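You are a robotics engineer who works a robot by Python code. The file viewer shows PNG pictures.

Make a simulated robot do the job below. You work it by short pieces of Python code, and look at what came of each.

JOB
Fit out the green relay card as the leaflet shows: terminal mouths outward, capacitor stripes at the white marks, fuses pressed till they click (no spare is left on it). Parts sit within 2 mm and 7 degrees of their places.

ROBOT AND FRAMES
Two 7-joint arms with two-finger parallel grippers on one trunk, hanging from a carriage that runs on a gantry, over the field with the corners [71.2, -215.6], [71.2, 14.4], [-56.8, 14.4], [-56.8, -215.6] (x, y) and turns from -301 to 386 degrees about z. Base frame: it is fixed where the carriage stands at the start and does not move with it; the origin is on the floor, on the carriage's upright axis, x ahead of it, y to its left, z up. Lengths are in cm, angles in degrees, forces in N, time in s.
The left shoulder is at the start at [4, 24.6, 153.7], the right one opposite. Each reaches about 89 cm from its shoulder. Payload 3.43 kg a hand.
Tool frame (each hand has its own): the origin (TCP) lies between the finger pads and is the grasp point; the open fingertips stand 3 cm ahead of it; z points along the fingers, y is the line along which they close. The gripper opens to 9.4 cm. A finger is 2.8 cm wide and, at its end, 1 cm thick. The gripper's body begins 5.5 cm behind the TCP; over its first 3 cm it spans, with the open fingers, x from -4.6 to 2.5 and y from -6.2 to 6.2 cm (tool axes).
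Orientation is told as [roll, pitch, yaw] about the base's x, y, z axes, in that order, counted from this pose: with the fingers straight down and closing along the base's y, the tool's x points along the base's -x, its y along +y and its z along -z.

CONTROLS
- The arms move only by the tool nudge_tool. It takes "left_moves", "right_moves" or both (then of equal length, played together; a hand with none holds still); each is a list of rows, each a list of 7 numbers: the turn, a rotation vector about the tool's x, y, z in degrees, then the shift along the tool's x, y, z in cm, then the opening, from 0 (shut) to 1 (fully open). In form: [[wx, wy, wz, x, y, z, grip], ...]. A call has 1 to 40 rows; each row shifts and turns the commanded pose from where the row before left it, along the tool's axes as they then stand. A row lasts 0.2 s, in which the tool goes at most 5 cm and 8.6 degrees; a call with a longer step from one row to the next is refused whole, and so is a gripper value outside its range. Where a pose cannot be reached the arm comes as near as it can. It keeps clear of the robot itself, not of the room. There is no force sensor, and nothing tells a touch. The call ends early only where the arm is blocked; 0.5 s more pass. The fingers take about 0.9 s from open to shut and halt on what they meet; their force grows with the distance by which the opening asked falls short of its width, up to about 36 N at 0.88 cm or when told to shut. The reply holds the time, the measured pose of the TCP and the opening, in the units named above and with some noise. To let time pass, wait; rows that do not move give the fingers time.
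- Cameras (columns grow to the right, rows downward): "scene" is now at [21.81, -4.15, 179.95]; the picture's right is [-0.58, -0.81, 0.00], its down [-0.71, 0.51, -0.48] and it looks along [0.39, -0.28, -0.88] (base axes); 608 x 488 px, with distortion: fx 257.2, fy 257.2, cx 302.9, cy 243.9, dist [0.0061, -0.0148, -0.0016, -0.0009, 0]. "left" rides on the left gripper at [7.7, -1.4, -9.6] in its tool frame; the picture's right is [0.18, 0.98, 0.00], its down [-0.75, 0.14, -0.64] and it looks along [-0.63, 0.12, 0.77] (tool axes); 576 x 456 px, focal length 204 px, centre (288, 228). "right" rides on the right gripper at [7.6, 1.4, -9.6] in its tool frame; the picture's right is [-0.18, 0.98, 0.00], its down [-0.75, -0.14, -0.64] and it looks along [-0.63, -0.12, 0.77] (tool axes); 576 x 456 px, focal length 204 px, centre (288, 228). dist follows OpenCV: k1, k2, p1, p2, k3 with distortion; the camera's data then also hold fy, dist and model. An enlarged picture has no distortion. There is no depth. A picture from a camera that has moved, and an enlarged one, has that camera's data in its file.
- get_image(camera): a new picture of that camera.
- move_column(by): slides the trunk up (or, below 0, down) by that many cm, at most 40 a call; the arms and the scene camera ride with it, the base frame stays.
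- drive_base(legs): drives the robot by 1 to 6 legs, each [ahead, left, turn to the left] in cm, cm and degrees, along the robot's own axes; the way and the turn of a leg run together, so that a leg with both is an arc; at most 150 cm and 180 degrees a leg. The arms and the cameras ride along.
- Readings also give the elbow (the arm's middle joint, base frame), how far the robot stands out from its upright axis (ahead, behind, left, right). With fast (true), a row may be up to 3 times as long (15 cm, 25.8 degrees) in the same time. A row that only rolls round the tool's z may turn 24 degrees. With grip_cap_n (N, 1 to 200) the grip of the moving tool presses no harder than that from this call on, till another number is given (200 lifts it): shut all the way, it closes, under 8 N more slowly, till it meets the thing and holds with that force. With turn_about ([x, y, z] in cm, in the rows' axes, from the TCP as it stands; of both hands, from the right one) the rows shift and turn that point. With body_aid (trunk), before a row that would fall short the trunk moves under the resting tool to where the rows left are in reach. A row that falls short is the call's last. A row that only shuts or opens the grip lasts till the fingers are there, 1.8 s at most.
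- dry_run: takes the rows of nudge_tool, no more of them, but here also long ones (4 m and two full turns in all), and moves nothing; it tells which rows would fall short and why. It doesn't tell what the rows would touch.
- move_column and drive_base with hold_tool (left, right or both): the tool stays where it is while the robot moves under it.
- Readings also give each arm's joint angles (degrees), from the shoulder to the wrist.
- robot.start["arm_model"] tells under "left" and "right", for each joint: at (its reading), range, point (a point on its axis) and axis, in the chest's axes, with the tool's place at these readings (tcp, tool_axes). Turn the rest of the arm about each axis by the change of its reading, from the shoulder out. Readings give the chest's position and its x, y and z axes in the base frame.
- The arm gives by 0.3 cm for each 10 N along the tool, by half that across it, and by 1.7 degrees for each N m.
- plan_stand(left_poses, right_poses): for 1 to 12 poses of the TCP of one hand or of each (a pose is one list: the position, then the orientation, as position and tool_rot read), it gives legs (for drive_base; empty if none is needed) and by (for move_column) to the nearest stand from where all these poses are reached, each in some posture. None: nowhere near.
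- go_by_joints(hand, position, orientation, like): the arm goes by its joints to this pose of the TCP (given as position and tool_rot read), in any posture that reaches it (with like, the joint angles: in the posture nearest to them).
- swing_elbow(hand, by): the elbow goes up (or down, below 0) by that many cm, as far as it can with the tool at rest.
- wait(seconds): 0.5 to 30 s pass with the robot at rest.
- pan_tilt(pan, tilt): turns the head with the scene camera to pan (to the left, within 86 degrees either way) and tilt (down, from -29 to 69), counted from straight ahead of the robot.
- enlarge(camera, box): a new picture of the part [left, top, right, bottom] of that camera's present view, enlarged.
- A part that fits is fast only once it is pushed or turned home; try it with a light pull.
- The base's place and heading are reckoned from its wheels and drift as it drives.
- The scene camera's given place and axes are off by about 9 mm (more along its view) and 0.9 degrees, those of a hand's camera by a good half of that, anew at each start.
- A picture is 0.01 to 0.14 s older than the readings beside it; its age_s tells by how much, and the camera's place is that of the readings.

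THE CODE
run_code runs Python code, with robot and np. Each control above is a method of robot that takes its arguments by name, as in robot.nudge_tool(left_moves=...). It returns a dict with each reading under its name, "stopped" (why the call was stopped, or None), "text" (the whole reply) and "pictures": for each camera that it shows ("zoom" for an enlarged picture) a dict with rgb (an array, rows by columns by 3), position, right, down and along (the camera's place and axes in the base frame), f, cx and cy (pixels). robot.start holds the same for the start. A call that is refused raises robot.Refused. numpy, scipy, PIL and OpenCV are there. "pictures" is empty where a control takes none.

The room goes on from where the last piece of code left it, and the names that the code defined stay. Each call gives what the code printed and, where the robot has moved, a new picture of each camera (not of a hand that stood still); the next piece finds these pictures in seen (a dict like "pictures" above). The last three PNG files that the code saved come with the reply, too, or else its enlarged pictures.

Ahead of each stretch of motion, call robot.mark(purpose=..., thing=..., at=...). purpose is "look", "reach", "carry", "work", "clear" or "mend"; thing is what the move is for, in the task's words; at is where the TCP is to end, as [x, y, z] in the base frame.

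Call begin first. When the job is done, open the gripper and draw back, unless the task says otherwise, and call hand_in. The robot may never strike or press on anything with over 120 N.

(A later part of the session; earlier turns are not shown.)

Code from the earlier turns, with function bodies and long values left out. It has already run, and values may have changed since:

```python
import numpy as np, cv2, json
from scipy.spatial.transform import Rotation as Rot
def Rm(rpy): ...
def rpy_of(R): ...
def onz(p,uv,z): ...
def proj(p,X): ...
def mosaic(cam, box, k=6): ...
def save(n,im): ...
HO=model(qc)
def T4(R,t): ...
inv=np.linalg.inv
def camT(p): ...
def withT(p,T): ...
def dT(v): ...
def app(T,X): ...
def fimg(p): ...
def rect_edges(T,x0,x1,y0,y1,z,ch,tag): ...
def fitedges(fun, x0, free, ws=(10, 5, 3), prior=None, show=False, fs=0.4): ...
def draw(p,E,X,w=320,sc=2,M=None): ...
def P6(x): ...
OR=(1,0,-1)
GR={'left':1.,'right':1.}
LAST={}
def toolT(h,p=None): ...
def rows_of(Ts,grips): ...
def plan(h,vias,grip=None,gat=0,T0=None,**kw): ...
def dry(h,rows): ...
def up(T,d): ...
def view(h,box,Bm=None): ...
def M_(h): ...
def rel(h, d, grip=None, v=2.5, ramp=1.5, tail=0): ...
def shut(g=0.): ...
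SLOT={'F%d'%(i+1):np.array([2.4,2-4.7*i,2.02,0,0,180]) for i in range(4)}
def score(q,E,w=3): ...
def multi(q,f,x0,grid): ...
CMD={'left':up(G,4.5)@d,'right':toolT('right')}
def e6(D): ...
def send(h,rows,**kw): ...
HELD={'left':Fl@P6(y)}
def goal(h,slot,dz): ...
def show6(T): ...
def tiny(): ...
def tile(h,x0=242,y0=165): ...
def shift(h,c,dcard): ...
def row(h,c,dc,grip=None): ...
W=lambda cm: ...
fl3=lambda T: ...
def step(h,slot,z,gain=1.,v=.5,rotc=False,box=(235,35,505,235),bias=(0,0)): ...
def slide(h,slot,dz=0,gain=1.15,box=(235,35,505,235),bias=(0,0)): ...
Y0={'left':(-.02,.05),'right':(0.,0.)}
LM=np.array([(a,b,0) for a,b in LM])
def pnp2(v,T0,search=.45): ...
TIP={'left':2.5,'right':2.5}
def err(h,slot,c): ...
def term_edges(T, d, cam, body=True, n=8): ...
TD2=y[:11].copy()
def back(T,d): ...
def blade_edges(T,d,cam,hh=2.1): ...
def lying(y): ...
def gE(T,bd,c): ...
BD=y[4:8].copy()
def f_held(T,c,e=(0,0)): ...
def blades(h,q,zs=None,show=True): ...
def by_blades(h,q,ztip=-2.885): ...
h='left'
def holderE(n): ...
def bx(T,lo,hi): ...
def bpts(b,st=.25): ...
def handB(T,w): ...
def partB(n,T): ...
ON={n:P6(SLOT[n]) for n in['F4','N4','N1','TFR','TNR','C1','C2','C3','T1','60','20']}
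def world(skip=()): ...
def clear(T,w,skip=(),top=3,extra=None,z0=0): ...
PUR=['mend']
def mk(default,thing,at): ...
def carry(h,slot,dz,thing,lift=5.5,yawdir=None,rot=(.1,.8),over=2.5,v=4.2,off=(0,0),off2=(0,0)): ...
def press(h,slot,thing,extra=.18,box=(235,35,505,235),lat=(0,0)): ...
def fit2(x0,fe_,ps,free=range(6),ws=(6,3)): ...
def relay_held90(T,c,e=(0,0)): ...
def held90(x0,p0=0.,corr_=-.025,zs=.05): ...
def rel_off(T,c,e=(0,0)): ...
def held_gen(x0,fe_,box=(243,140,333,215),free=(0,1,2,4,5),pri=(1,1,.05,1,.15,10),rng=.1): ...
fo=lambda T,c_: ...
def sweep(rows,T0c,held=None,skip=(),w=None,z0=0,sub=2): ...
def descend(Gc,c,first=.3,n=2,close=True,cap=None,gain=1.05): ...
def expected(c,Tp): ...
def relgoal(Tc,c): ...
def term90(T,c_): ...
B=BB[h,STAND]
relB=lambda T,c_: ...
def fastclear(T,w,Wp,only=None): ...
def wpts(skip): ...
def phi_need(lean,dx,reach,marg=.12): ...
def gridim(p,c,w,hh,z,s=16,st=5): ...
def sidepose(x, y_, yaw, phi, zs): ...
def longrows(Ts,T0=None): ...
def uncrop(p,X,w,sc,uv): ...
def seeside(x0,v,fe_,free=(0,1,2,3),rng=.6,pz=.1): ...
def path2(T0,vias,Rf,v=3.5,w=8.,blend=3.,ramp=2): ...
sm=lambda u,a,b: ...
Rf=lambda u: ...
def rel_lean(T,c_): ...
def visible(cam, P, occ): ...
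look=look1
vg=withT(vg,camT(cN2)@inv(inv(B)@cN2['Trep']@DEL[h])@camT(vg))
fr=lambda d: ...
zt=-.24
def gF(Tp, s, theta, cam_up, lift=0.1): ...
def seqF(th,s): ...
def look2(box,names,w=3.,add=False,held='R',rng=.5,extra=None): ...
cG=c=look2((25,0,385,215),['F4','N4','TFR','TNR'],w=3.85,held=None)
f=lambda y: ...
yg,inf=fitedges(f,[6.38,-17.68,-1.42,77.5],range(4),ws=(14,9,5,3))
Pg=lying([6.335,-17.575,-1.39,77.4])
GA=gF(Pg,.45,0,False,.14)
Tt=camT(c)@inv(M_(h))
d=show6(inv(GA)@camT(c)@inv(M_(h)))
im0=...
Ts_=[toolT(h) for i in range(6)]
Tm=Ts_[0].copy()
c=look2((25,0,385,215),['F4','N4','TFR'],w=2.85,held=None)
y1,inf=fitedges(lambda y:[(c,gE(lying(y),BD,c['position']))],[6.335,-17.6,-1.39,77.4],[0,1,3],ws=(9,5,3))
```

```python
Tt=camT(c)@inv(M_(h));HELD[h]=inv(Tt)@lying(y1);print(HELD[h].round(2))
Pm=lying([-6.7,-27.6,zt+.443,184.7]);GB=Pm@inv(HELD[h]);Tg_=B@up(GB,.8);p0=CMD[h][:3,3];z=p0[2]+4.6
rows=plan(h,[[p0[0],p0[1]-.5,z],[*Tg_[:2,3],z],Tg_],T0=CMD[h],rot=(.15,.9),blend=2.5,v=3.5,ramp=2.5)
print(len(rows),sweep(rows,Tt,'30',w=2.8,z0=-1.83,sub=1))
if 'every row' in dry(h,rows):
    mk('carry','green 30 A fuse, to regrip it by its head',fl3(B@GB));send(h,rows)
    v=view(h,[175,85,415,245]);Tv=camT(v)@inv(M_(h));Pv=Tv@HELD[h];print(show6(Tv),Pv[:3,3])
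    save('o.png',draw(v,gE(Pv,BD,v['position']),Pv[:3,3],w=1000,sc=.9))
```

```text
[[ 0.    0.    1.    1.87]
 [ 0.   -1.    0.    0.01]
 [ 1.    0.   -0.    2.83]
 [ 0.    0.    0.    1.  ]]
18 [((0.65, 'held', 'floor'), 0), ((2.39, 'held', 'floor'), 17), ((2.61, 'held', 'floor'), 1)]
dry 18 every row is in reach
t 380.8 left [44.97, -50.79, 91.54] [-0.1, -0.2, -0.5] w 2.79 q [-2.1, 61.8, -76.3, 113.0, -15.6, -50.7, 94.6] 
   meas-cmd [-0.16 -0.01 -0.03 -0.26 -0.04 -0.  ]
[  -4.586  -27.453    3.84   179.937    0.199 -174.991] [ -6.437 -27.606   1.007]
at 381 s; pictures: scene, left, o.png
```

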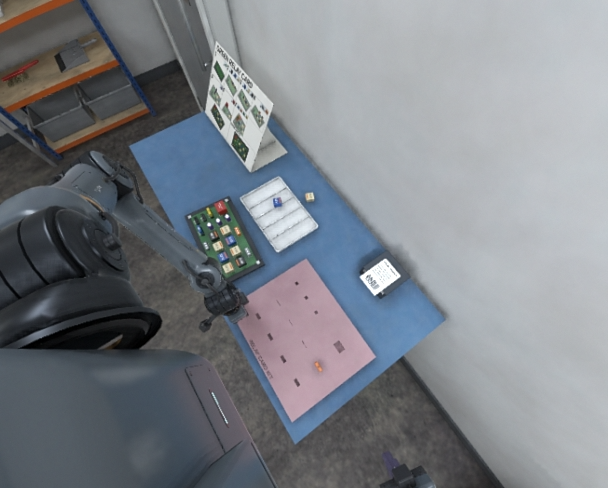

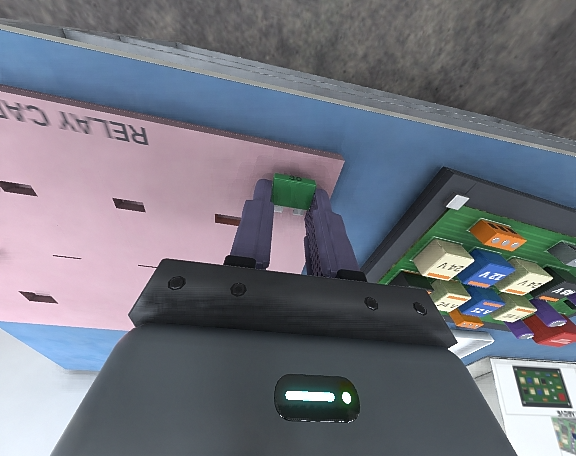

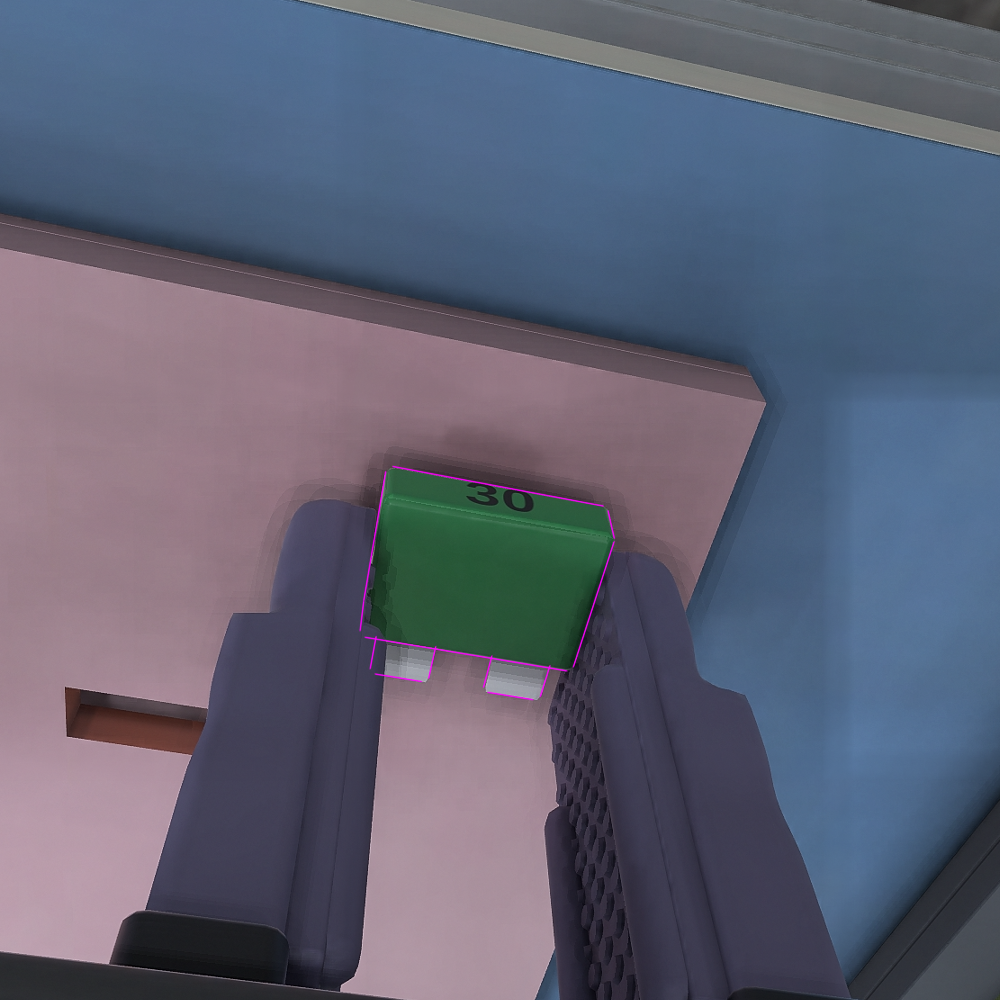

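```python
Em=onz(v,[uncrop(v,Pv[:3,3],1000,.9,uv) for uv in[(0,248),(765,403)]],-.3);Et=onz(v,[uncrop(v,Pv[:3,3],1000,.9,uv) for uv in[(300,0),(995,155)]],-1.82);print(Em,Et)
xe_=np.interp(Pv[1,3],Em[:,1],Em[:,0]);dxm=xe_+.3-Pv[0,3];print(xe_,dxm)
d=shift(h,v,[dxm,0,zt+.443-Pv[2,3]-.03])
send(h,[[0,0,0,d[0,3]*.7,d[1,3]*.7,d[2,3]*.35,0.],[0,0,0,d[0,3]*.3,d[1,3]*.3,d[2,3]*.4,0.],[0,0,0,0,0,d[2,3]*.25,0.],[0,0,0,0,0,0,0.]])
v=view(h,[205,125,385,245]);Tv=camT(v)@inv(M_(h));Pv=Tv@HELD[h];print(Pv[:3,3]);im0=draw(v,gE(Pv,BD,v['position']),Pv[:3,3],w=650,sc=1.1)
send(h,shut(W(3.9)))
v=view(h,[205,125,385,245]);fimg(v)
ym,inf=fitedges(lambda y:[(v,gE(lying(y),BD,v['position']))],[*Pv[:3,3],184.7],range(4),ws=(12,8,5,3));print(ym,inf['med'],inf['inl'])
save('o.png',np.hstack([im0,draw(v,gE(lying(ym),BD,v['position']),Pv[:3,3],w=650,sc=1.1)]))
```

```text
[[ -7.273 -33.976  -0.3  ]
 [ -8.062 -24.498  -0.3  ]] [[-10.438 -31.179  -1.82 ]
 [-11.272 -22.57   -1.82 ]]
-7.8031952445798956 -1.0663476334242024
t 381.6 left [43.95, -50.53, 90.6] [-0.1, -0.3, -0.6] w 2.79 q [-3.1, 61.3, -77.6, 111.5, -11.8, -49.8, 92.0] 
   meas-cmd [-0.09 -0.12 -0.06 -0.28  0.14 -0.04]
[ -7.495 -27.432   0.207]
t 382.4 left [43.94, -50.52, 90.61] [-0.1, -0.3, -0.6] w 3.92 q [-3.1, 61.3, -77.6, 111.5, -11.8, -49.9, 92.0] 
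   meas-cmd [-0.09 -0.11 -0.05 -0.27  0.15 -0.04]
[ -7.515 -27.428  -0.02  184.931] 0.20279582866132848 0.8396946564885496
at 382 s; pictures: scene, left, o.png
```

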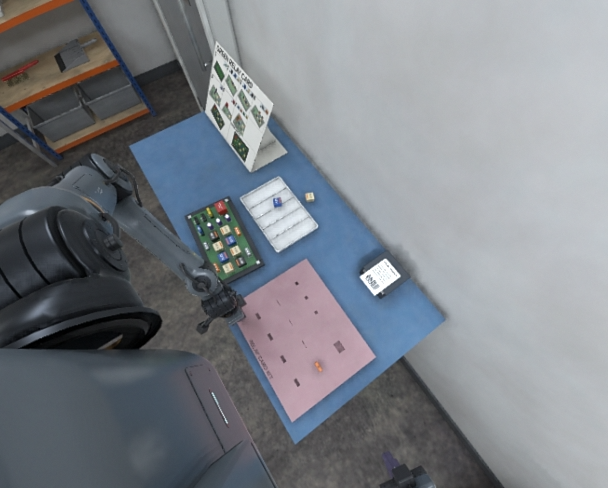

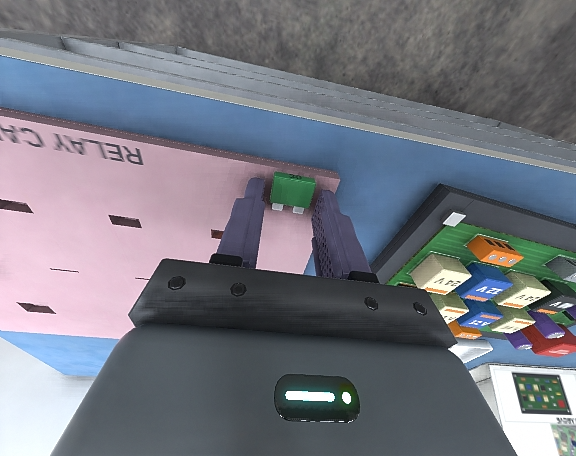

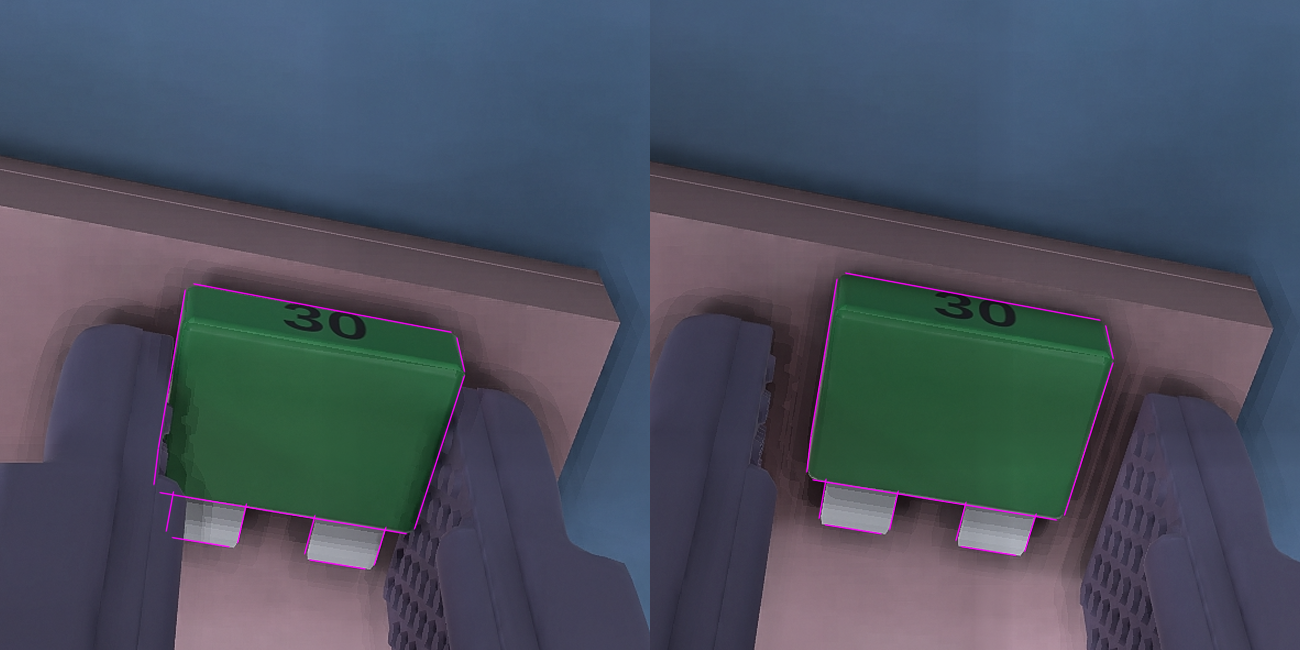

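```python
Pm=lying(ym);GC=gF(Pm,1.25,78,True);Th=B@up(back(GC,3.),.6);Tv=camT(v)@inv(M_(h));p0=CMD[h][:3,3]
r0=rpy_of(CMD[h][:3,:3]);r1=rpy_of(Th[:3,:3]);r1[2]-=360*(r1[2]>0);print(r0,r1)
Rf=lambda u:Rm([r0[0]+(r1[0]-r0[0])*u,r0[1]+(r1[1]-r0[1])*sm(u,.4,.95),r0[2]+(r1[2]-r0[2])*sm(u,.14,.7)])
Ts=path2(CMD[h],[p0+[0,0,3.5],Th[:3,3]+[.5,0,3.],Th[:3,3]],Rf,blend=2.5)
rows=rows_of(Ts,[GR[h]]*(len(Ts)-1))
ON['Gm']=Pm;T=Tv.copy();o=[]
for r_ in rows:
    T=T@T4(Rot.from_rotvec(r_[:3],degrees=True).as_matrix(),r_[3:6]);P=np.vstack([bpts(b) for b in handB(T,3.9).values()]);m=P[:,0]>-12.5
    o.append((round(float(P[m,2].min()),1),[a for a in clear(T,3.9,top=8) if a[2]!='floor'][:1]))
print(len(rows),o);del ON['Gm']
if 'every row' in dry(h,rows) and min(a for a,b in o)>-.1:
    mk('reach','green 30 A fuse, by its head',fl3(B@GC));send(h,rows)
    v=view(h,[205,105,385,245]);fimg(v)
    f=lambda y:[(v,gE(lying(y),BD,v['position']))];g=np.arange(-.8,.81,.1)
    y=multi(v,f,ym,[np.array([a,b,0,0]) for a in g for b in g])
    y1,inf=fitedges(f,y,range(4),ws=(12,8,5,3));print(y1,inf['med'],inf['inl'])
    save('o.png',draw(v,gE(lying(y1),BD,v['position']),y1[:3],w=800,sc=1.4))
else:tiny()
```

```text
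[-0.101 -0.189 -0.596] [   0.      78.    -180.647]
31 [(0.9, [(0.69, 'tip+', 'Gm')]), (1.8, [(1.4, 'tip-', 'Gm')]), (2.1, [(1.71, 'tip-', 'Gm')]), (2.4, [(1.98, 'tip-', 'Gm')]), (2.6, [(2.22, 'tip-', 'Gm')]), (2.8, []), (3.0, []), (3.1, []), (3.2, []), (3.2, []), (3.2, []), (3.3, []), (3.2, []), (3.2, []), (3.1, [(2.7, 'tip+', 'Gm')]), (3.1, [(2.65, 'tip+', 'Gm')]), (3.0, [(2.59, 'tip+', 'Gm')]), (2.9, [(2.52, 'tip+', 'Gm')]), (2.9, []), (2.8, []), (2.8, []), (2.7, []), (2.6, []), (2.6, []), (2.5, []), (2.4, []), (2.3, []), (2.1, []), (1.8, []), (1.5, []), (0.9, [(1.53, 'tip+', 'Gm')])]
dry 31 every row is in reach
t 390.0 left [38.25, -50.25, 90.47] [-0.8, 78.0, 178.4] w 3.92 q [-35.4, 6.0, -33.6, 33.1, 81.6, 58.1, -109.8] 
   meas-cmd [-0.16 -0.02  0.22 -0.   -0.24  0.37]
[ -7.366 -27.366  -0.083 184.74 ] 0.36768588007210146 0.7592592592592593
at 390 s; pictures: scene, left, o.png
```

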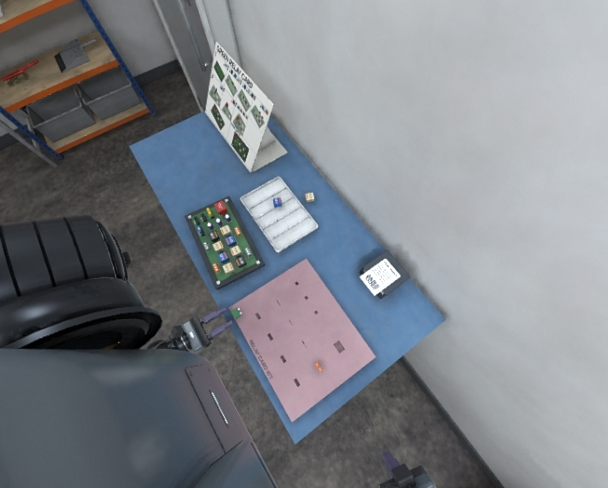

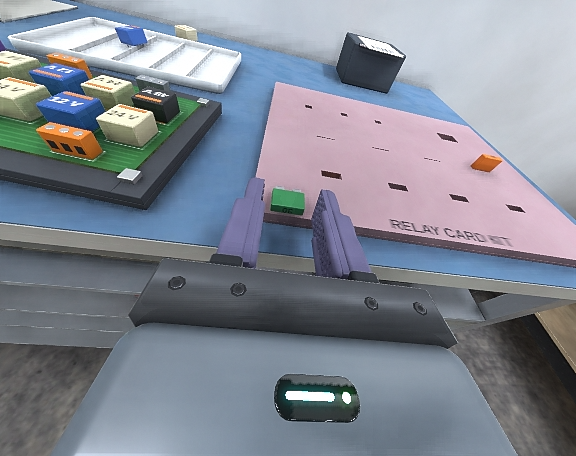

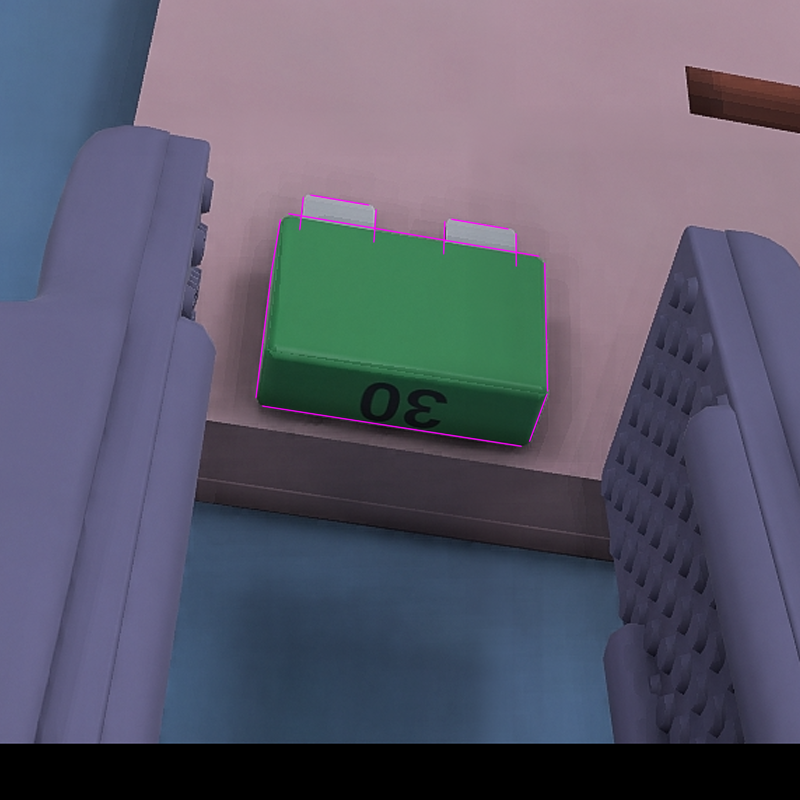

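```python
Pm=lying(y1);GC=gF(Pm,1.25,78,True,lift=.1);Tv=camT(v)@inv(M_(h));print(show6(inv(GC)@Tv))
rows=rel(h,inv(Tv)@up(GC,.1),v=1.5)+[[0,0,0,0,0,0,GR[h]]]
if 'every row' in dry(h,rows):
    send(h,rows)
    v=view(h,[205,125,385,265]);fimg(v);Tv=camT(v)@inv(M_(h))
    f=lambda y:[(v,gE(lying(y),BD,v['position']))];g=np.arange(-.3,.31,.1)
    y=multi(v,f,y1,[np.array([a,b,0,0]) for a in g for b in g])
    y2,inf=fitedges(f,y,range(4),ws=(12,8,5,3));print(y2,inf['med'],inf['inl'])
    print('low corner rel. fuse head/ground',app(inv(lying(y2))@Tv,[[-1.4,1.95,3],[-1.4,-1.95,3]])*[-1,1,-1]+[.443,0,0])
    save('o.png',draw(v,gE(lying(y2),BD,v['position']),y2[:3],w=800,sc=1.4))
```

```text
[ 0.612 -0.182 -2.921  0.026 -0.016  0.178]
dry 5 every row is in reach
t 391.1 left [40.8, -50.56, 89.21] [-0.9, 78.2, 178.2] w 3.92 q [-34.9, 7.9, -34.4, 38.5, 74.2, 55.4, -117.5] 
   meas-cmd [-0.11  0.09  0.35  0.03 -0.13  0.25]
[ -7.533 -27.468   0.021 184.759] 0.2631593949938792 0.6416666666666667
low corner rel. fuse head/ground [[ 0.151  1.967  1.325]
 [ 0.161 -1.933  1.324]]
at 391 s; pictures: scene, left, o.png
```

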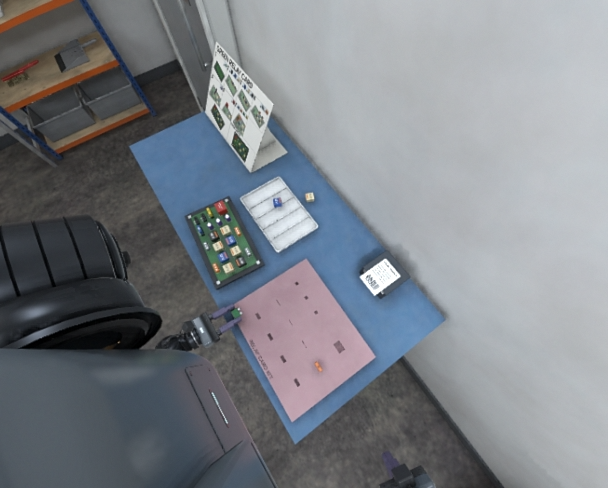

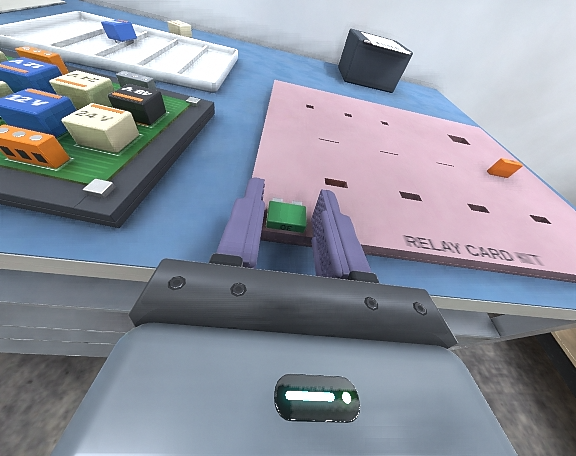

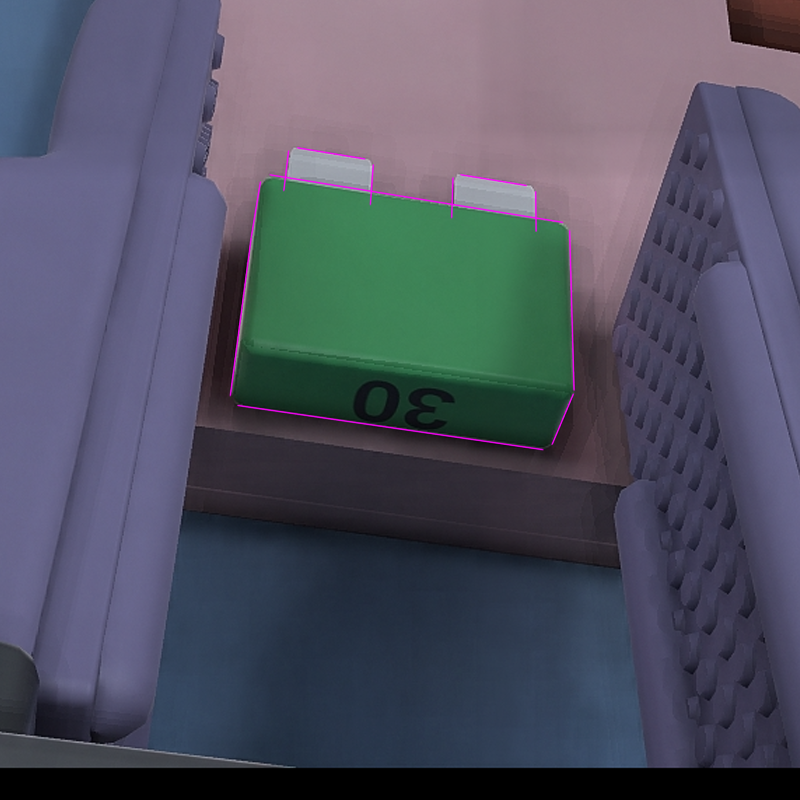

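```python
send(h,[row(h,v,[0,0,-.13]),row(h,v,[0,0,0])]+shut(),grip_cap_n=200)
v=view(h,[205,125,385,265]);fimg(v);Tv=camT(v)@inv(M_(h));xe=expected(v,lying(y2))
def f_all(T,c_):
    E=f_held(T,c_)
    for k,(a,b,ch) in blade_edges(T,BD,c_).items():
        hide=a[1]<-.9 and b[1]<-.9
        if k[2]<2:a=a+(b-a)*.55
        E[k]=(a,b,'hide' if hide else ch)
    return E
xe[1],xe[3]=-.03,.05
q,E=held_gen(xe,f_all,pri=(1,.02,.1,1,.5,2),box=(243,170,333,245),rng=.15);yh=LAST['y'].copy()
save('o.png',draw(q,E,app(HELD[h],[0,0,-1]),w=800,sc=1.8))
```

```text
t 392.6 left [40.81, -50.57, 89.19] [-0.2, 78.5, 179.7] w 2.76 q [-35.2, 7.1, -32.0, 38.7, 72.6, 57.4, -118.4] 
   meas-cmd [ 0.31  0.42  0.14  0.02 -0.2   0.16]
expected [ -1.263  -0.058  -1.705  -0.465 -11.563 179.928]
held [ -1.54   -0.034  -1.799   0.05  -13.11  180.138] med 0.09 inl 0.90 n 94
at 393 s; pictures: scene, left, o.png
```

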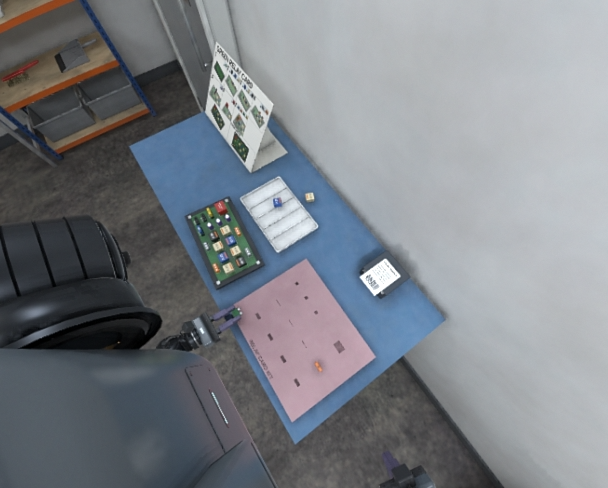

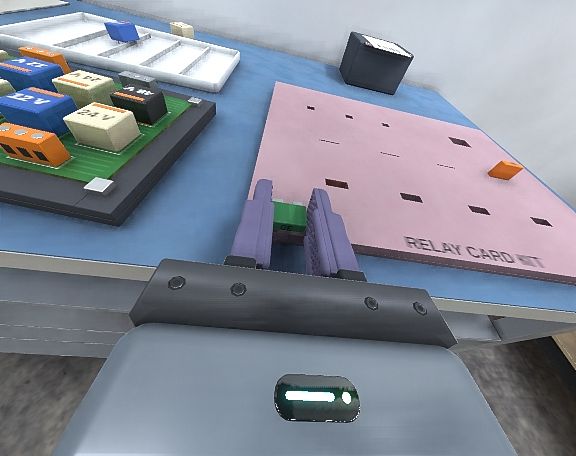

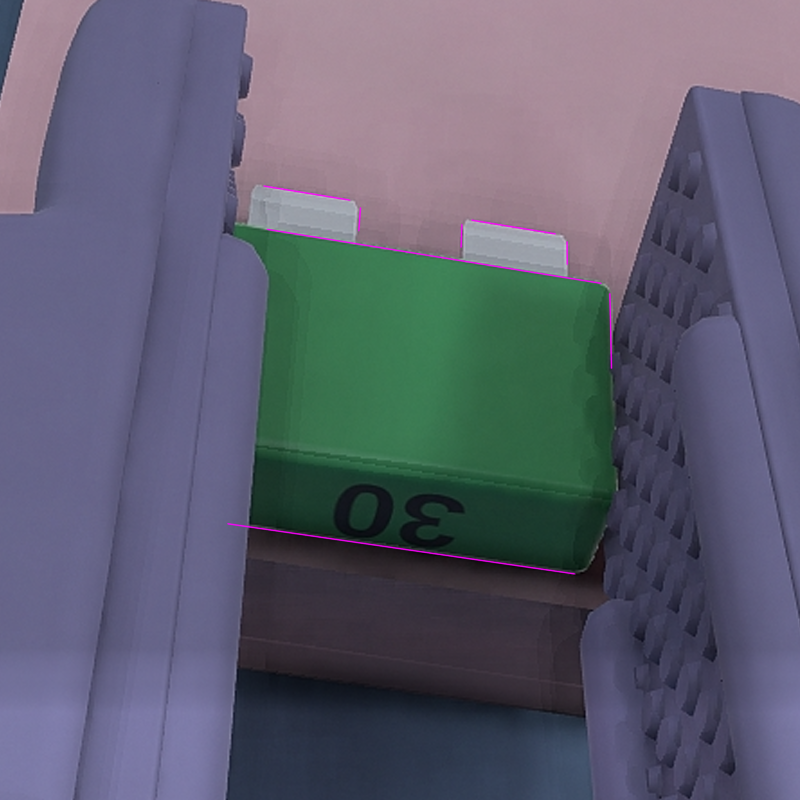

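```python
yy_=1.38;Ef={i:(np.array(a,float),np.array(b,float),None) for i,(a,b) in enumerate([((1.4,yy_,3),(-1.4,yy_,3)),((-1.4,yy_,3),(-1.4,yy_,0)),((1.4,yy_,3),(1.4,yy_,0))])}
P=app(HELD[h],[[.443,1.44*s_,0] for s_ in(1,-1)]);s_=1 if P[0,1]>0 else -1
C=app(HELD[h],[[.443,1.44*s_,0],[-.443,1.44*s_,0],[-.443,1.44*s_,-2.06],[.443,1.44*s_,-2.06]]);print(C)
im=draw(q,{**Ef,**{('c',i):(C[i],C[(i+1)%4],None) for i in range(4)}},app(HELD[h],[0,1.2*s_,-1]),w=900,sc=2.2)
save('o.png',im)
```

```text
[[-1.968  1.475  1.9  ]
 [-1.105  1.473  1.699]
 [-0.637  1.471  3.706]
 [-1.5    1.473  3.907]]
at 393 s; pictures: o.png
```

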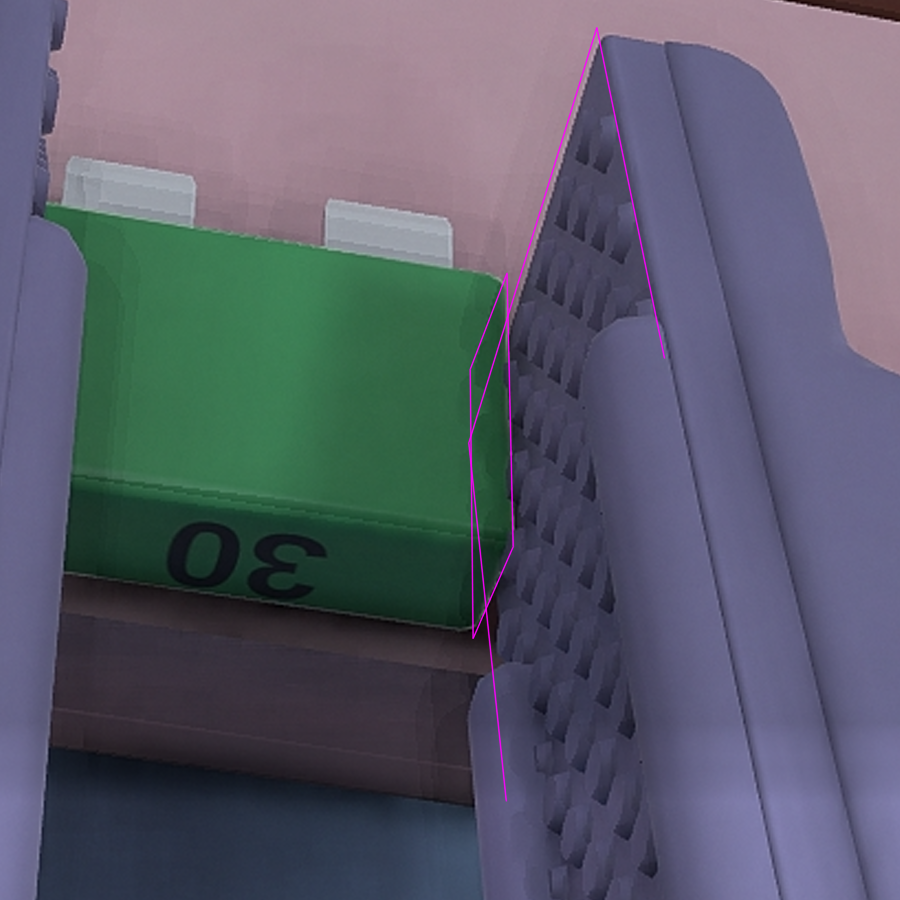

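```python
TIP[h]=2.9;Y0[h]=(-.03,.05);PUR[0]=None;Tv=camT(v)@inv(M_(h));p0=CMD[h][:3,3];Tg_=goal(h,SLOT['30'],2.0)
r0=rpy_of(CMD[h][:3,:3]);r1=rpy_of(Tg_[:3,:3]);r0[2]-=360*(r0[2]>0);print(r0,r1)
Rf=lambda u:Rm([r0[0]+(r1[0]-r0[0])*sm(u,.1,.6),r0[1]+(r1[1]-r0[1])*sm(u,.05,.62),r0[2]+(r1[2]-r0[2])*sm(u,.15,.88)])
z=B[2,3]+11.5
Ts=path2(CMD[h],[[p0[0]+.5,p0[1]+1,z-3],[Tg_[0,3]-1,Tg_[1,3]-3,z+.5],Tg_[:3,3]],Rf,blend=4,v=4)
rows=rows_of(Ts,[GR[h]]*(len(Ts)-1));T=Tv.copy();o=[]
for r_ in rows:
    T=T@T4(Rot.from_rotvec(r_[:3],degrees=True).as_matrix(),r_[3:6]);ex={'held':bx(T@HELD[h],[-.45,-1.45,-2.9],[.45,1.45,0])};P=np.vstack([bpts(b) for b in {**handB(T,2.8),**ex}.values()]);m=P[:,0]>-12.5
    o.append((round(float(P[m,2].min()),1),[a for a in clear(T,2.8,top=8,extra=ex) if a[2]!='floor'][:1]))
print(len(rows),o)
if 'every row' in dry(h,rows) and min(a for a,b in o)>-.3:
    mk('carry','green 30 A fuse',fl3(goal(h,SLOT['30'],0)));send(h,rows)
    q,E=held_gen(yh,f_all,pri=(1,.02,.3,1,1,2),box=(243,170,333,245),rng=.15)
    c=look(h,box=(145,85,445,265),add=False);print(err(h,SLOT['30'],c).round(3))
    save('o.png',np.hstack([draw(q,E,app(HELD[h],[0,0,-1.5]),w=750,sc=1.8),draw(c,holderE('30'),[-2.9,11.6,1.1],w=750,sc=1.2)]))
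else:tiny()
```

```text
[   0.864   78.015 -179.791] [  0.05  -13.11   -5.717]
31 [(0.2, []), (2.9, []), (4.8, []), (5.2, []), (5.2, []), (5.0, []), (4.9, []), (4.8, []), (4.8, []), (4.8, []), (4.8, []), (4.9, []), (5.0, []), (5.1, []), (5.3, []), (5.4, []), (5.6, []), (5.8, []), (6.0, []), (6.3, []), (6.5, []), (6.6, []), (6.8, []), (6.9, []), (7.1, []), (7.3, []), (7.4, []), (7.3, []), (5.8, []), (3.3, [(2.16, 'held', '20')]), (2.5, [(1.38, 'held', 'h30')])]
dry 31 every row is in reach
t 399.3 left [48.86, -12.0, 94.43] [0.5, -13.3, -5.7] w 2.76 q [-36.1, 82.9, -41.5, 76.8, 1.1, 9.6, 78.8] 
   meas-cmd [-0.51 -0.43 -0.05 -0.45  0.02 -0.14]
held [ -1.379  -0.003  -1.645   0.05  -11.942 179.885] med 0.07 inl 0.91 n 94
pnp holes 0 marks 16 rms 0.092 vs predicted [ 0.01 -0.12 -0.14  0.01 -0.24 -0.19]
[ 0.015 -0.059  2.29   0.307 -1.619 -0.113]
at 399 s; pictures: scene, left, o.png
```

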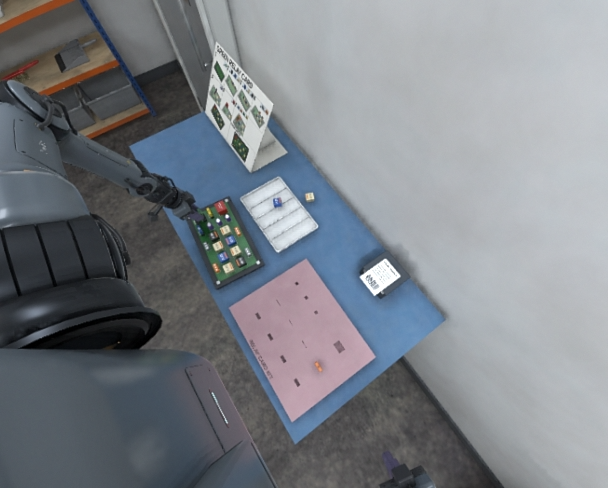

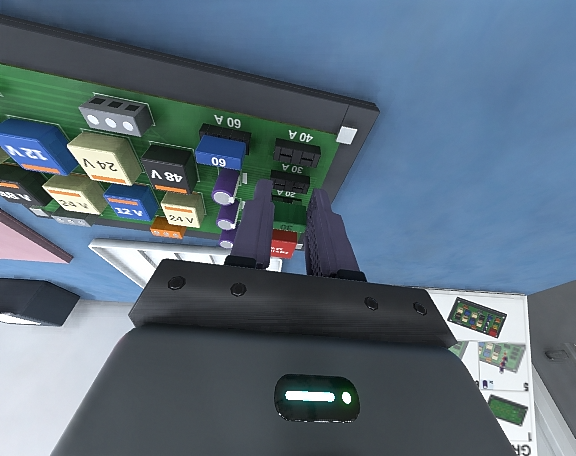

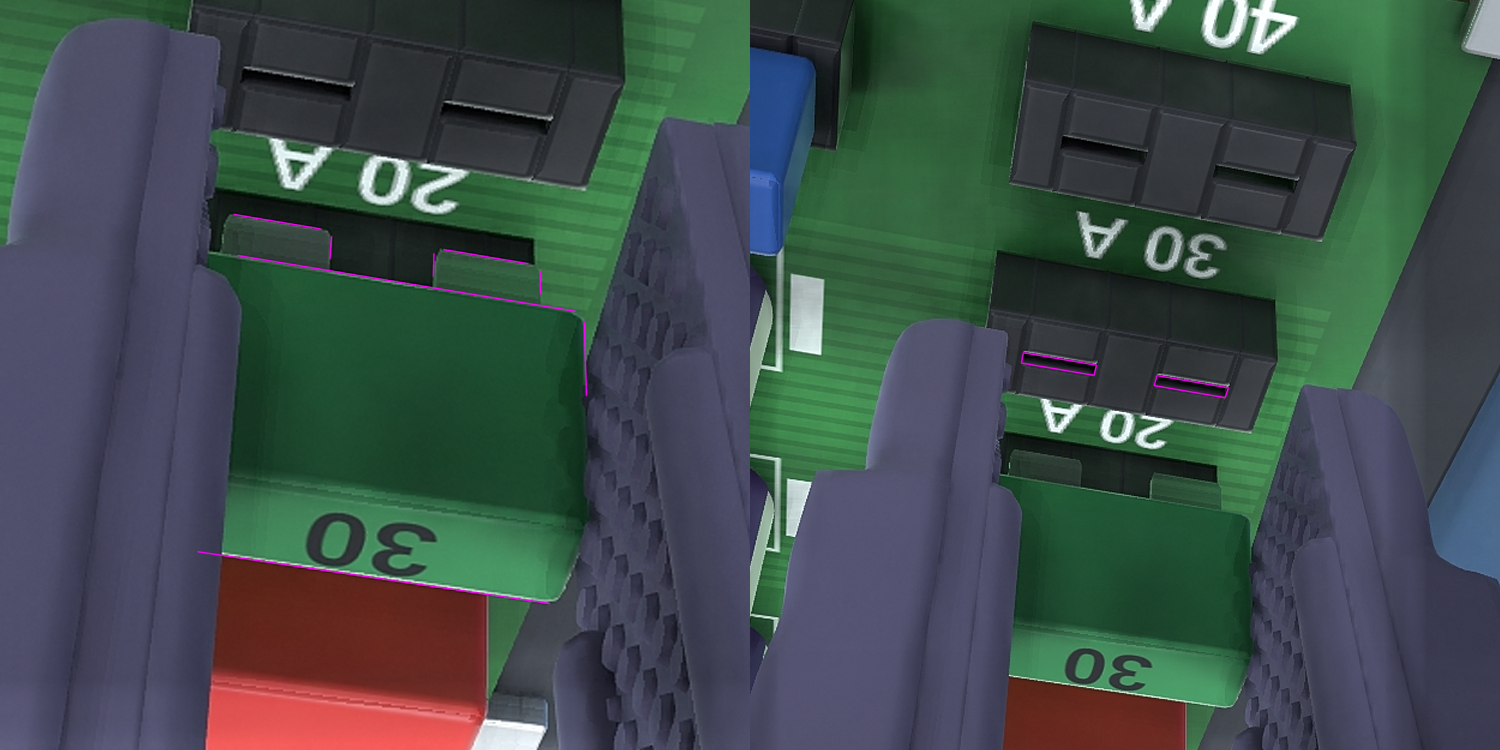

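```python
H0=HELD[h].copy();res=[]
for i in range(3):
    q=withT(mosaic(h,[243,170,333,245]),M_(h));HELD[h]=H0.copy();by_blades(h,q);res.append(app(HELD[h],[0,0,-2.9]))
print(np.array(res));print(err(h,SLOT['30'],c).round(3))
R,ys_,zz=blades(h,q);save('o.png',cv2.resize(np.clip(R[::-1]*2,0,255).astype(np.uint8),None,fx=2,fy=4))
```

```text
z edges [(np.float64(-3.24), 8.6), (np.float64(-3.13), 19.4), (np.float64(-2.98), 1.0), (np.float64(-2.86), 23.0), (np.float64(-2.7), 2.5), (np.float64(-2.51), 3.1), (np.float64(-2.41), 8.5)]
blade edges [-1.179 -0.395  0.416  1.199] pitch 1.594 tip -2.86 held [ -1.416  -0.02   -1.672  -0.075  11.942 179.872]
z edges [(np.float64(-3.27), 8.5), (np.float64(-3.16), 19.0), (np.float64(-3.01), 1.0), (np.float64(-2.89), 22.0), (np.float64(-2.73), 2.4), (np.float64(-2.53), 3.2), (np.float64(-2.43), 8.4)]
blade edges [-1.191 -0.409  0.409  1.191] pitch 1.600 tip -2.89 held [ -1.416  -0.02   -1.679  -0.075  11.942 179.872]
z edges [(np.float64(-3.24), 8.5), (np.float64(-3.13), 19.1), (np.float64(-2.98), 1.0), (np.float64(-2.86), 22.7), (np.float64(-2.7), 2.4), (np.float64(-2.51), 3.1), (np.float64(-2.41), 8.4)]
blade edges [-1.179 -0.395  0.416  1.199] pitch 1.594 tip -2.86 held [ -1.416  -0.02   -1.673  -0.075  11.942 179.872]
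z edges [(np.float64(-3.27), 8.5), (np.float64(-3.16), 18.6), (np.float64(-3.0), 1.0), (np.float64(-2.89), 21.7), (np.float64(-2.72), 2.3), (np.float64(-2.53), 3.2), (np.float64(-2.43), 8.3)]
blade edges [-1.191 -0.409  0.409  1.19 ] pitch 1.600 tip -2.89 held [ -1.418  -0.021  -1.682  -0.075  11.942 179.872]
z edges [(np.float64(-3.24), 8.7), (np.float64(-3.13), 19.5), (np.float64(-2.98), 1.1), (np.float64(-2.86), 23.2), (np.float64(-2.7), 2.6), (np.float64(-2.51), 3.2), (np.float64(-2.41), 8.6)]
blade edges [-1.179 -0.395  0.416  1.199] pitch 1.594 tip -2.86 held [ -1.416  -0.02   -1.672  -0.075  11.942 179.872]
z edges [(np.float64(-3.27), 8.6), (np.float64(-3.16), 19.0), (np.float64(-3.0), 1.1), (np.float64(-2.89), 22.1), (np.float64(-2.72), 2.5), (np.float64(-2.53), 3.3), (np.float64(-2.43), 8.6)]
blade edges [-1.191 -0.409  0.409  1.19 ] pitch 1.600 tip -2.89 held [ -1.417  -0.02   -1.681  -0.075  11.942 179.872]
[[-0.816  0.018  4.516]
 [-0.818  0.018  4.52 ]
 [-0.817  0.018  4.518]]
[ 0.061 -0.042  2.264  0.307 -1.619 -0.113]
z edges [(np.float64(-3.26), 8.7), (np.float64(-3.15), 19.5), (np.float64(-3.0), 1.1), (np.float64(-2.88), 23.1), (np.float64(-2.72), 2.6), (np.float64(-2.53), 3.1), (np.float64(-2.43), 8.2)]
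at 399 s; pictures: o.png
```

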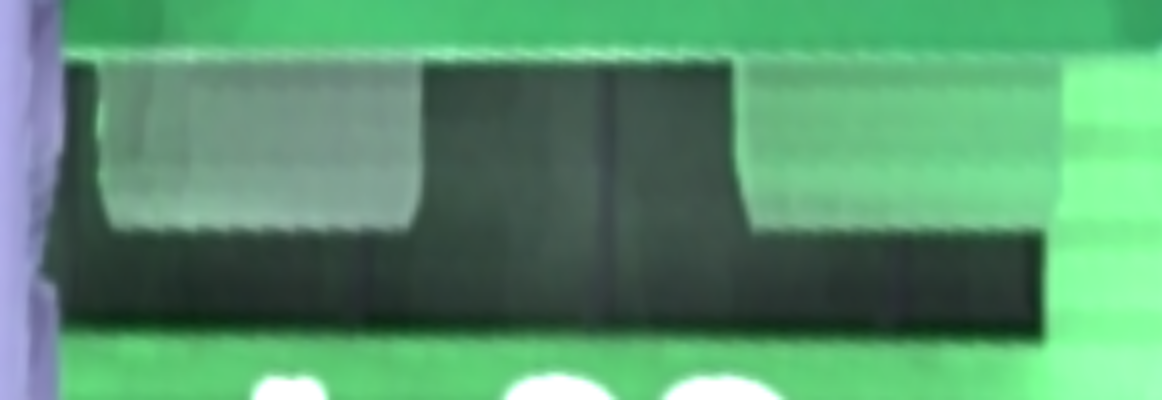

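```python
BX=(145,85,445,265);LAST['c']=c;LAST['e']=err(h,SLOT['30'],c)
c,e=step(h,SLOT['30'],1.05,gain=.9,box=BX,rotc=True)
q=withT(mosaic(h,[243,170,333,245]),M_(h));H1=HELD[h].copy();by_blades(h,q);print(app(HELD[h],[0,0,-2.9]),err(h,SLOT['30'],c).round(3));HELD[h]=H1
save('o.png',draw(c,holderE('30'),[-2.9,11.6,1.1],w=900,sc=3))
```

```text
t 400.4 left [48.88, -11.85, 93.15] [0.0, -11.7, -5.5] w 2.76 q [-32.4, 80.0, -41.1, 73.8, -4.7, 10.2, 75.9] 
   meas-cmd [-0.07 -0.21  0.01 -0.24  0.09 -0.05]
pnp holes 0 marks 13 rms 0.076 vs predicted [-0.11  0.03 -0.1  -0.17 -0.12 -0.11]
   part-slot [-0.015 -0.063  0.981 -0.264  0.123 -0.049]
z edges [(np.float64(-3.26), 2.0), (np.float64(-3.13), 28.2), (np.float64(-3.0), 6.1), (np.float64(-2.9), 5.0), (np.float64(-2.79), 5.4), (np.float64(-2.63), 1.0), (np.float64(-2.46), 13.7)]
blade edges [-1.191 -0.387  0.413  1.189] pitch 1.590 tip -2.9 held [ -1.467  -0.038  -1.783  -0.075  11.942 179.872]
z edges [(np.float64(-3.25), 2.1), (np.float64(-3.11), 27.2), (np.float64(-2.99), 6.1), (np.float64(-2.88), 4.9), (np.float64(-2.77), 5.2), (np.float64(-2.7), 1.0), (np.float64(-2.61), 1.1), (np.float64(-2.44), 13.7)]
blade edges [-1.206 -0.397  0.408  1.191] pitch 1.601 tip -2.88 held [ -1.463  -0.036  -1.769  -0.075  11.942 179.872]
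[-0.863  0.033  4.607] [ 0.048 -0.048  0.903 -0.264  0.123 -0.049]
at 400 s; pictures: scene, left, o.png
```

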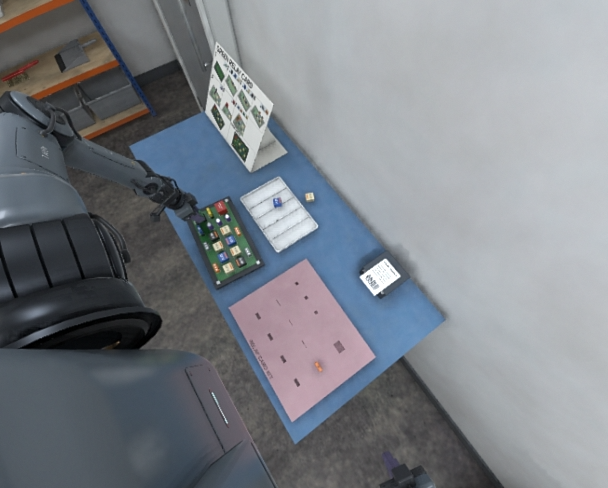

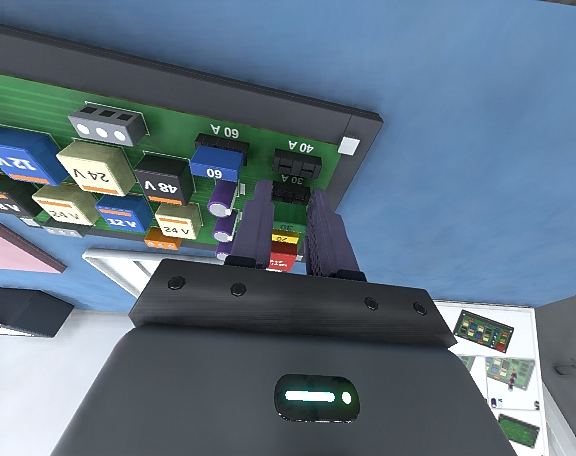

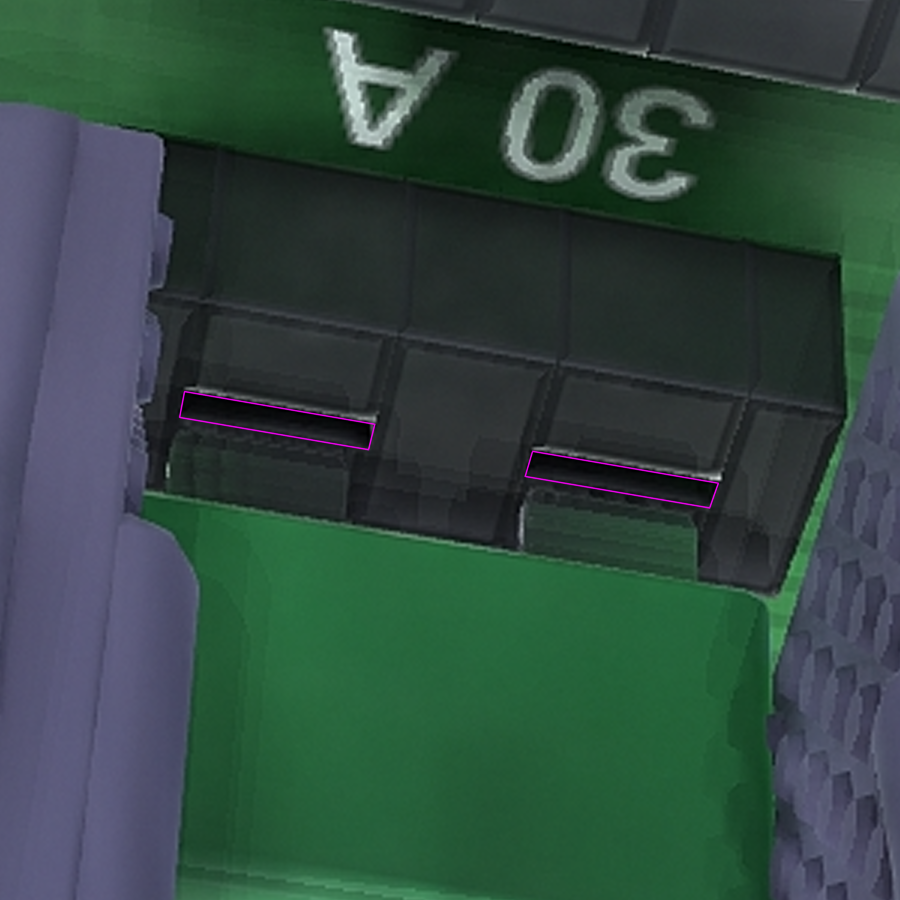

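```python
q0=withT(mosaic(h,[243,170,333,245]),M_(h))
_tile=tile
def slip2(q0,pt=(0,0,0),w=40,hh=22):
    q1=withT(mosaic(h,[243,170,333,245]),M_(h));u=proj(q0,app(HELD[h],pt))[0];u1=proj(q1,app(HELD[h],pt))[0]
    g=lambda p,u,W_,H_:cv2.getRectSubPix(p['rgb'].astype(np.float32).mean(2),(2*W_+1,2*H_+1),tuple(float(a) for a in u))
    m=25;cc=cv2.matchTemplate(g(q1,u1,w+m,hh+m),g(q0,u,w,hh),cv2.TM_CCOEFF_NORMED);a,b=np.unravel_index(cc.argmax(),cc.shape)
    if min(a,b)>0 and max(a,b)<2*m:
        a,b=a+.5*(cc[a-1,b]-cc[a+1,b])/(cc[a-1,b]-2*cc[a,b]+cc[a+1,b]),b+.5*(cc[a,b-1]-cc[a,b+1])/(cc[a,b-1]-2*cc[a,b]+cc[a,b+1])
    print('slip px (right, down)',round(b-m,2),round(a-m,2),'ncc %.2f'%cc.max());return a-m
c,e=step(h,SLOT['30'],.6,gain=.95,v=.2,box=BX,bias=(-.012,0));slip2(q0)
save('o.png',draw(c,holderE('30'),[-2.9,11.6,1.1],w=900,sc=3))
```

```text
t 401.3 left [48.96, -11.71, 92.84] [-0.2, -11.8, -5.6] w 2.76 q [-31.9, 79.3, -41.1, 72.8, -5.0, 10.8, 75.1] 
   meas-cmd [-0.01 -0.42  0.06 -0.42  0.07 -0.26]
pnp holes 0 marks 14 rms 0.084 vs predicted [-0.04  0.04 -0.06 -0.04 -0.27 -0.12]
   part-slot [-0.005  0.067  0.724 -0.303 -0.016 -0.139]
slip px (right, down) -0.08 0.01 ncc 0.99
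at 401 s; pictures: scene, o.png
```

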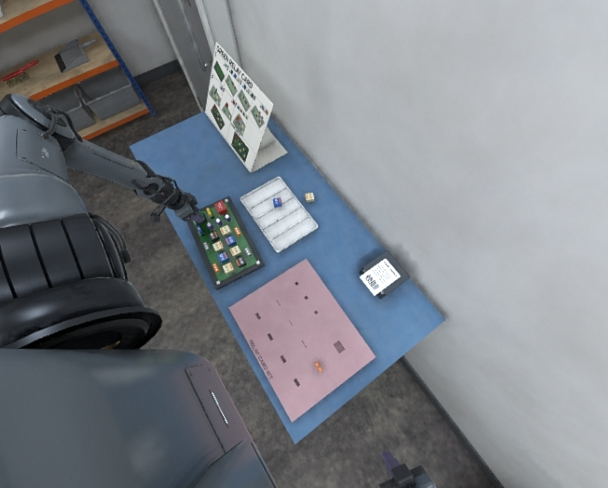

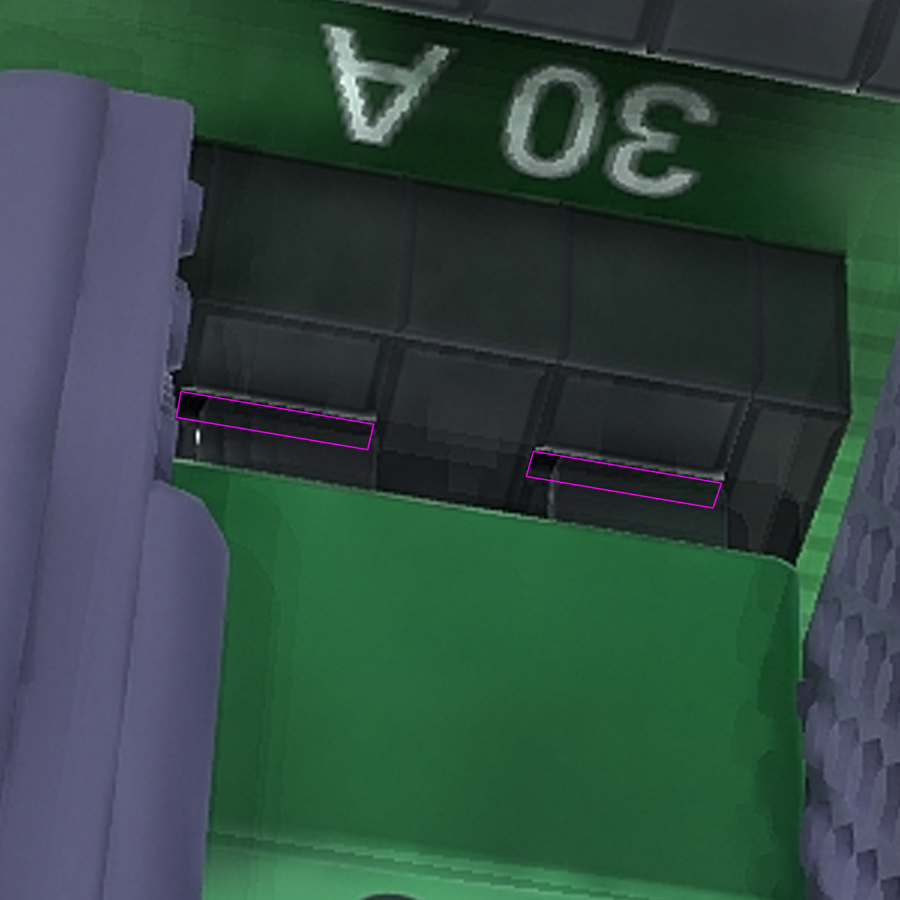

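```python
c,e=slide(h,SLOT['30'],dz=-.05,gain=1.15,box=BX);slip2(q0)
save('o.png',draw(c,holderE('30'),[-2.9,11.6,1.1],w=900,sc=3))
```

```text
t 402.0 left [48.96, -11.75, 92.8] [0.0, -11.8, -5.5] w 2.76 q [-31.9, 79.2, -41.1, 73.0, -5.0, 10.4, 75.2] 
   meas-cmd [-0.22 -0.49 -0.03 -0.4   0.23 -0.26]
pnp holes 0 marks 14 rms 0.085 vs predicted [ 0.01 -0.03 -0.03 -0.14 -0.24 -0.14]
   part-slot [-0.006  0.051  0.693 -0.133 -0.03  -0.079]
slip px (right, down) -0.03 0.0 ncc 1.00
at 402 s; pictures: scene, o.png
```

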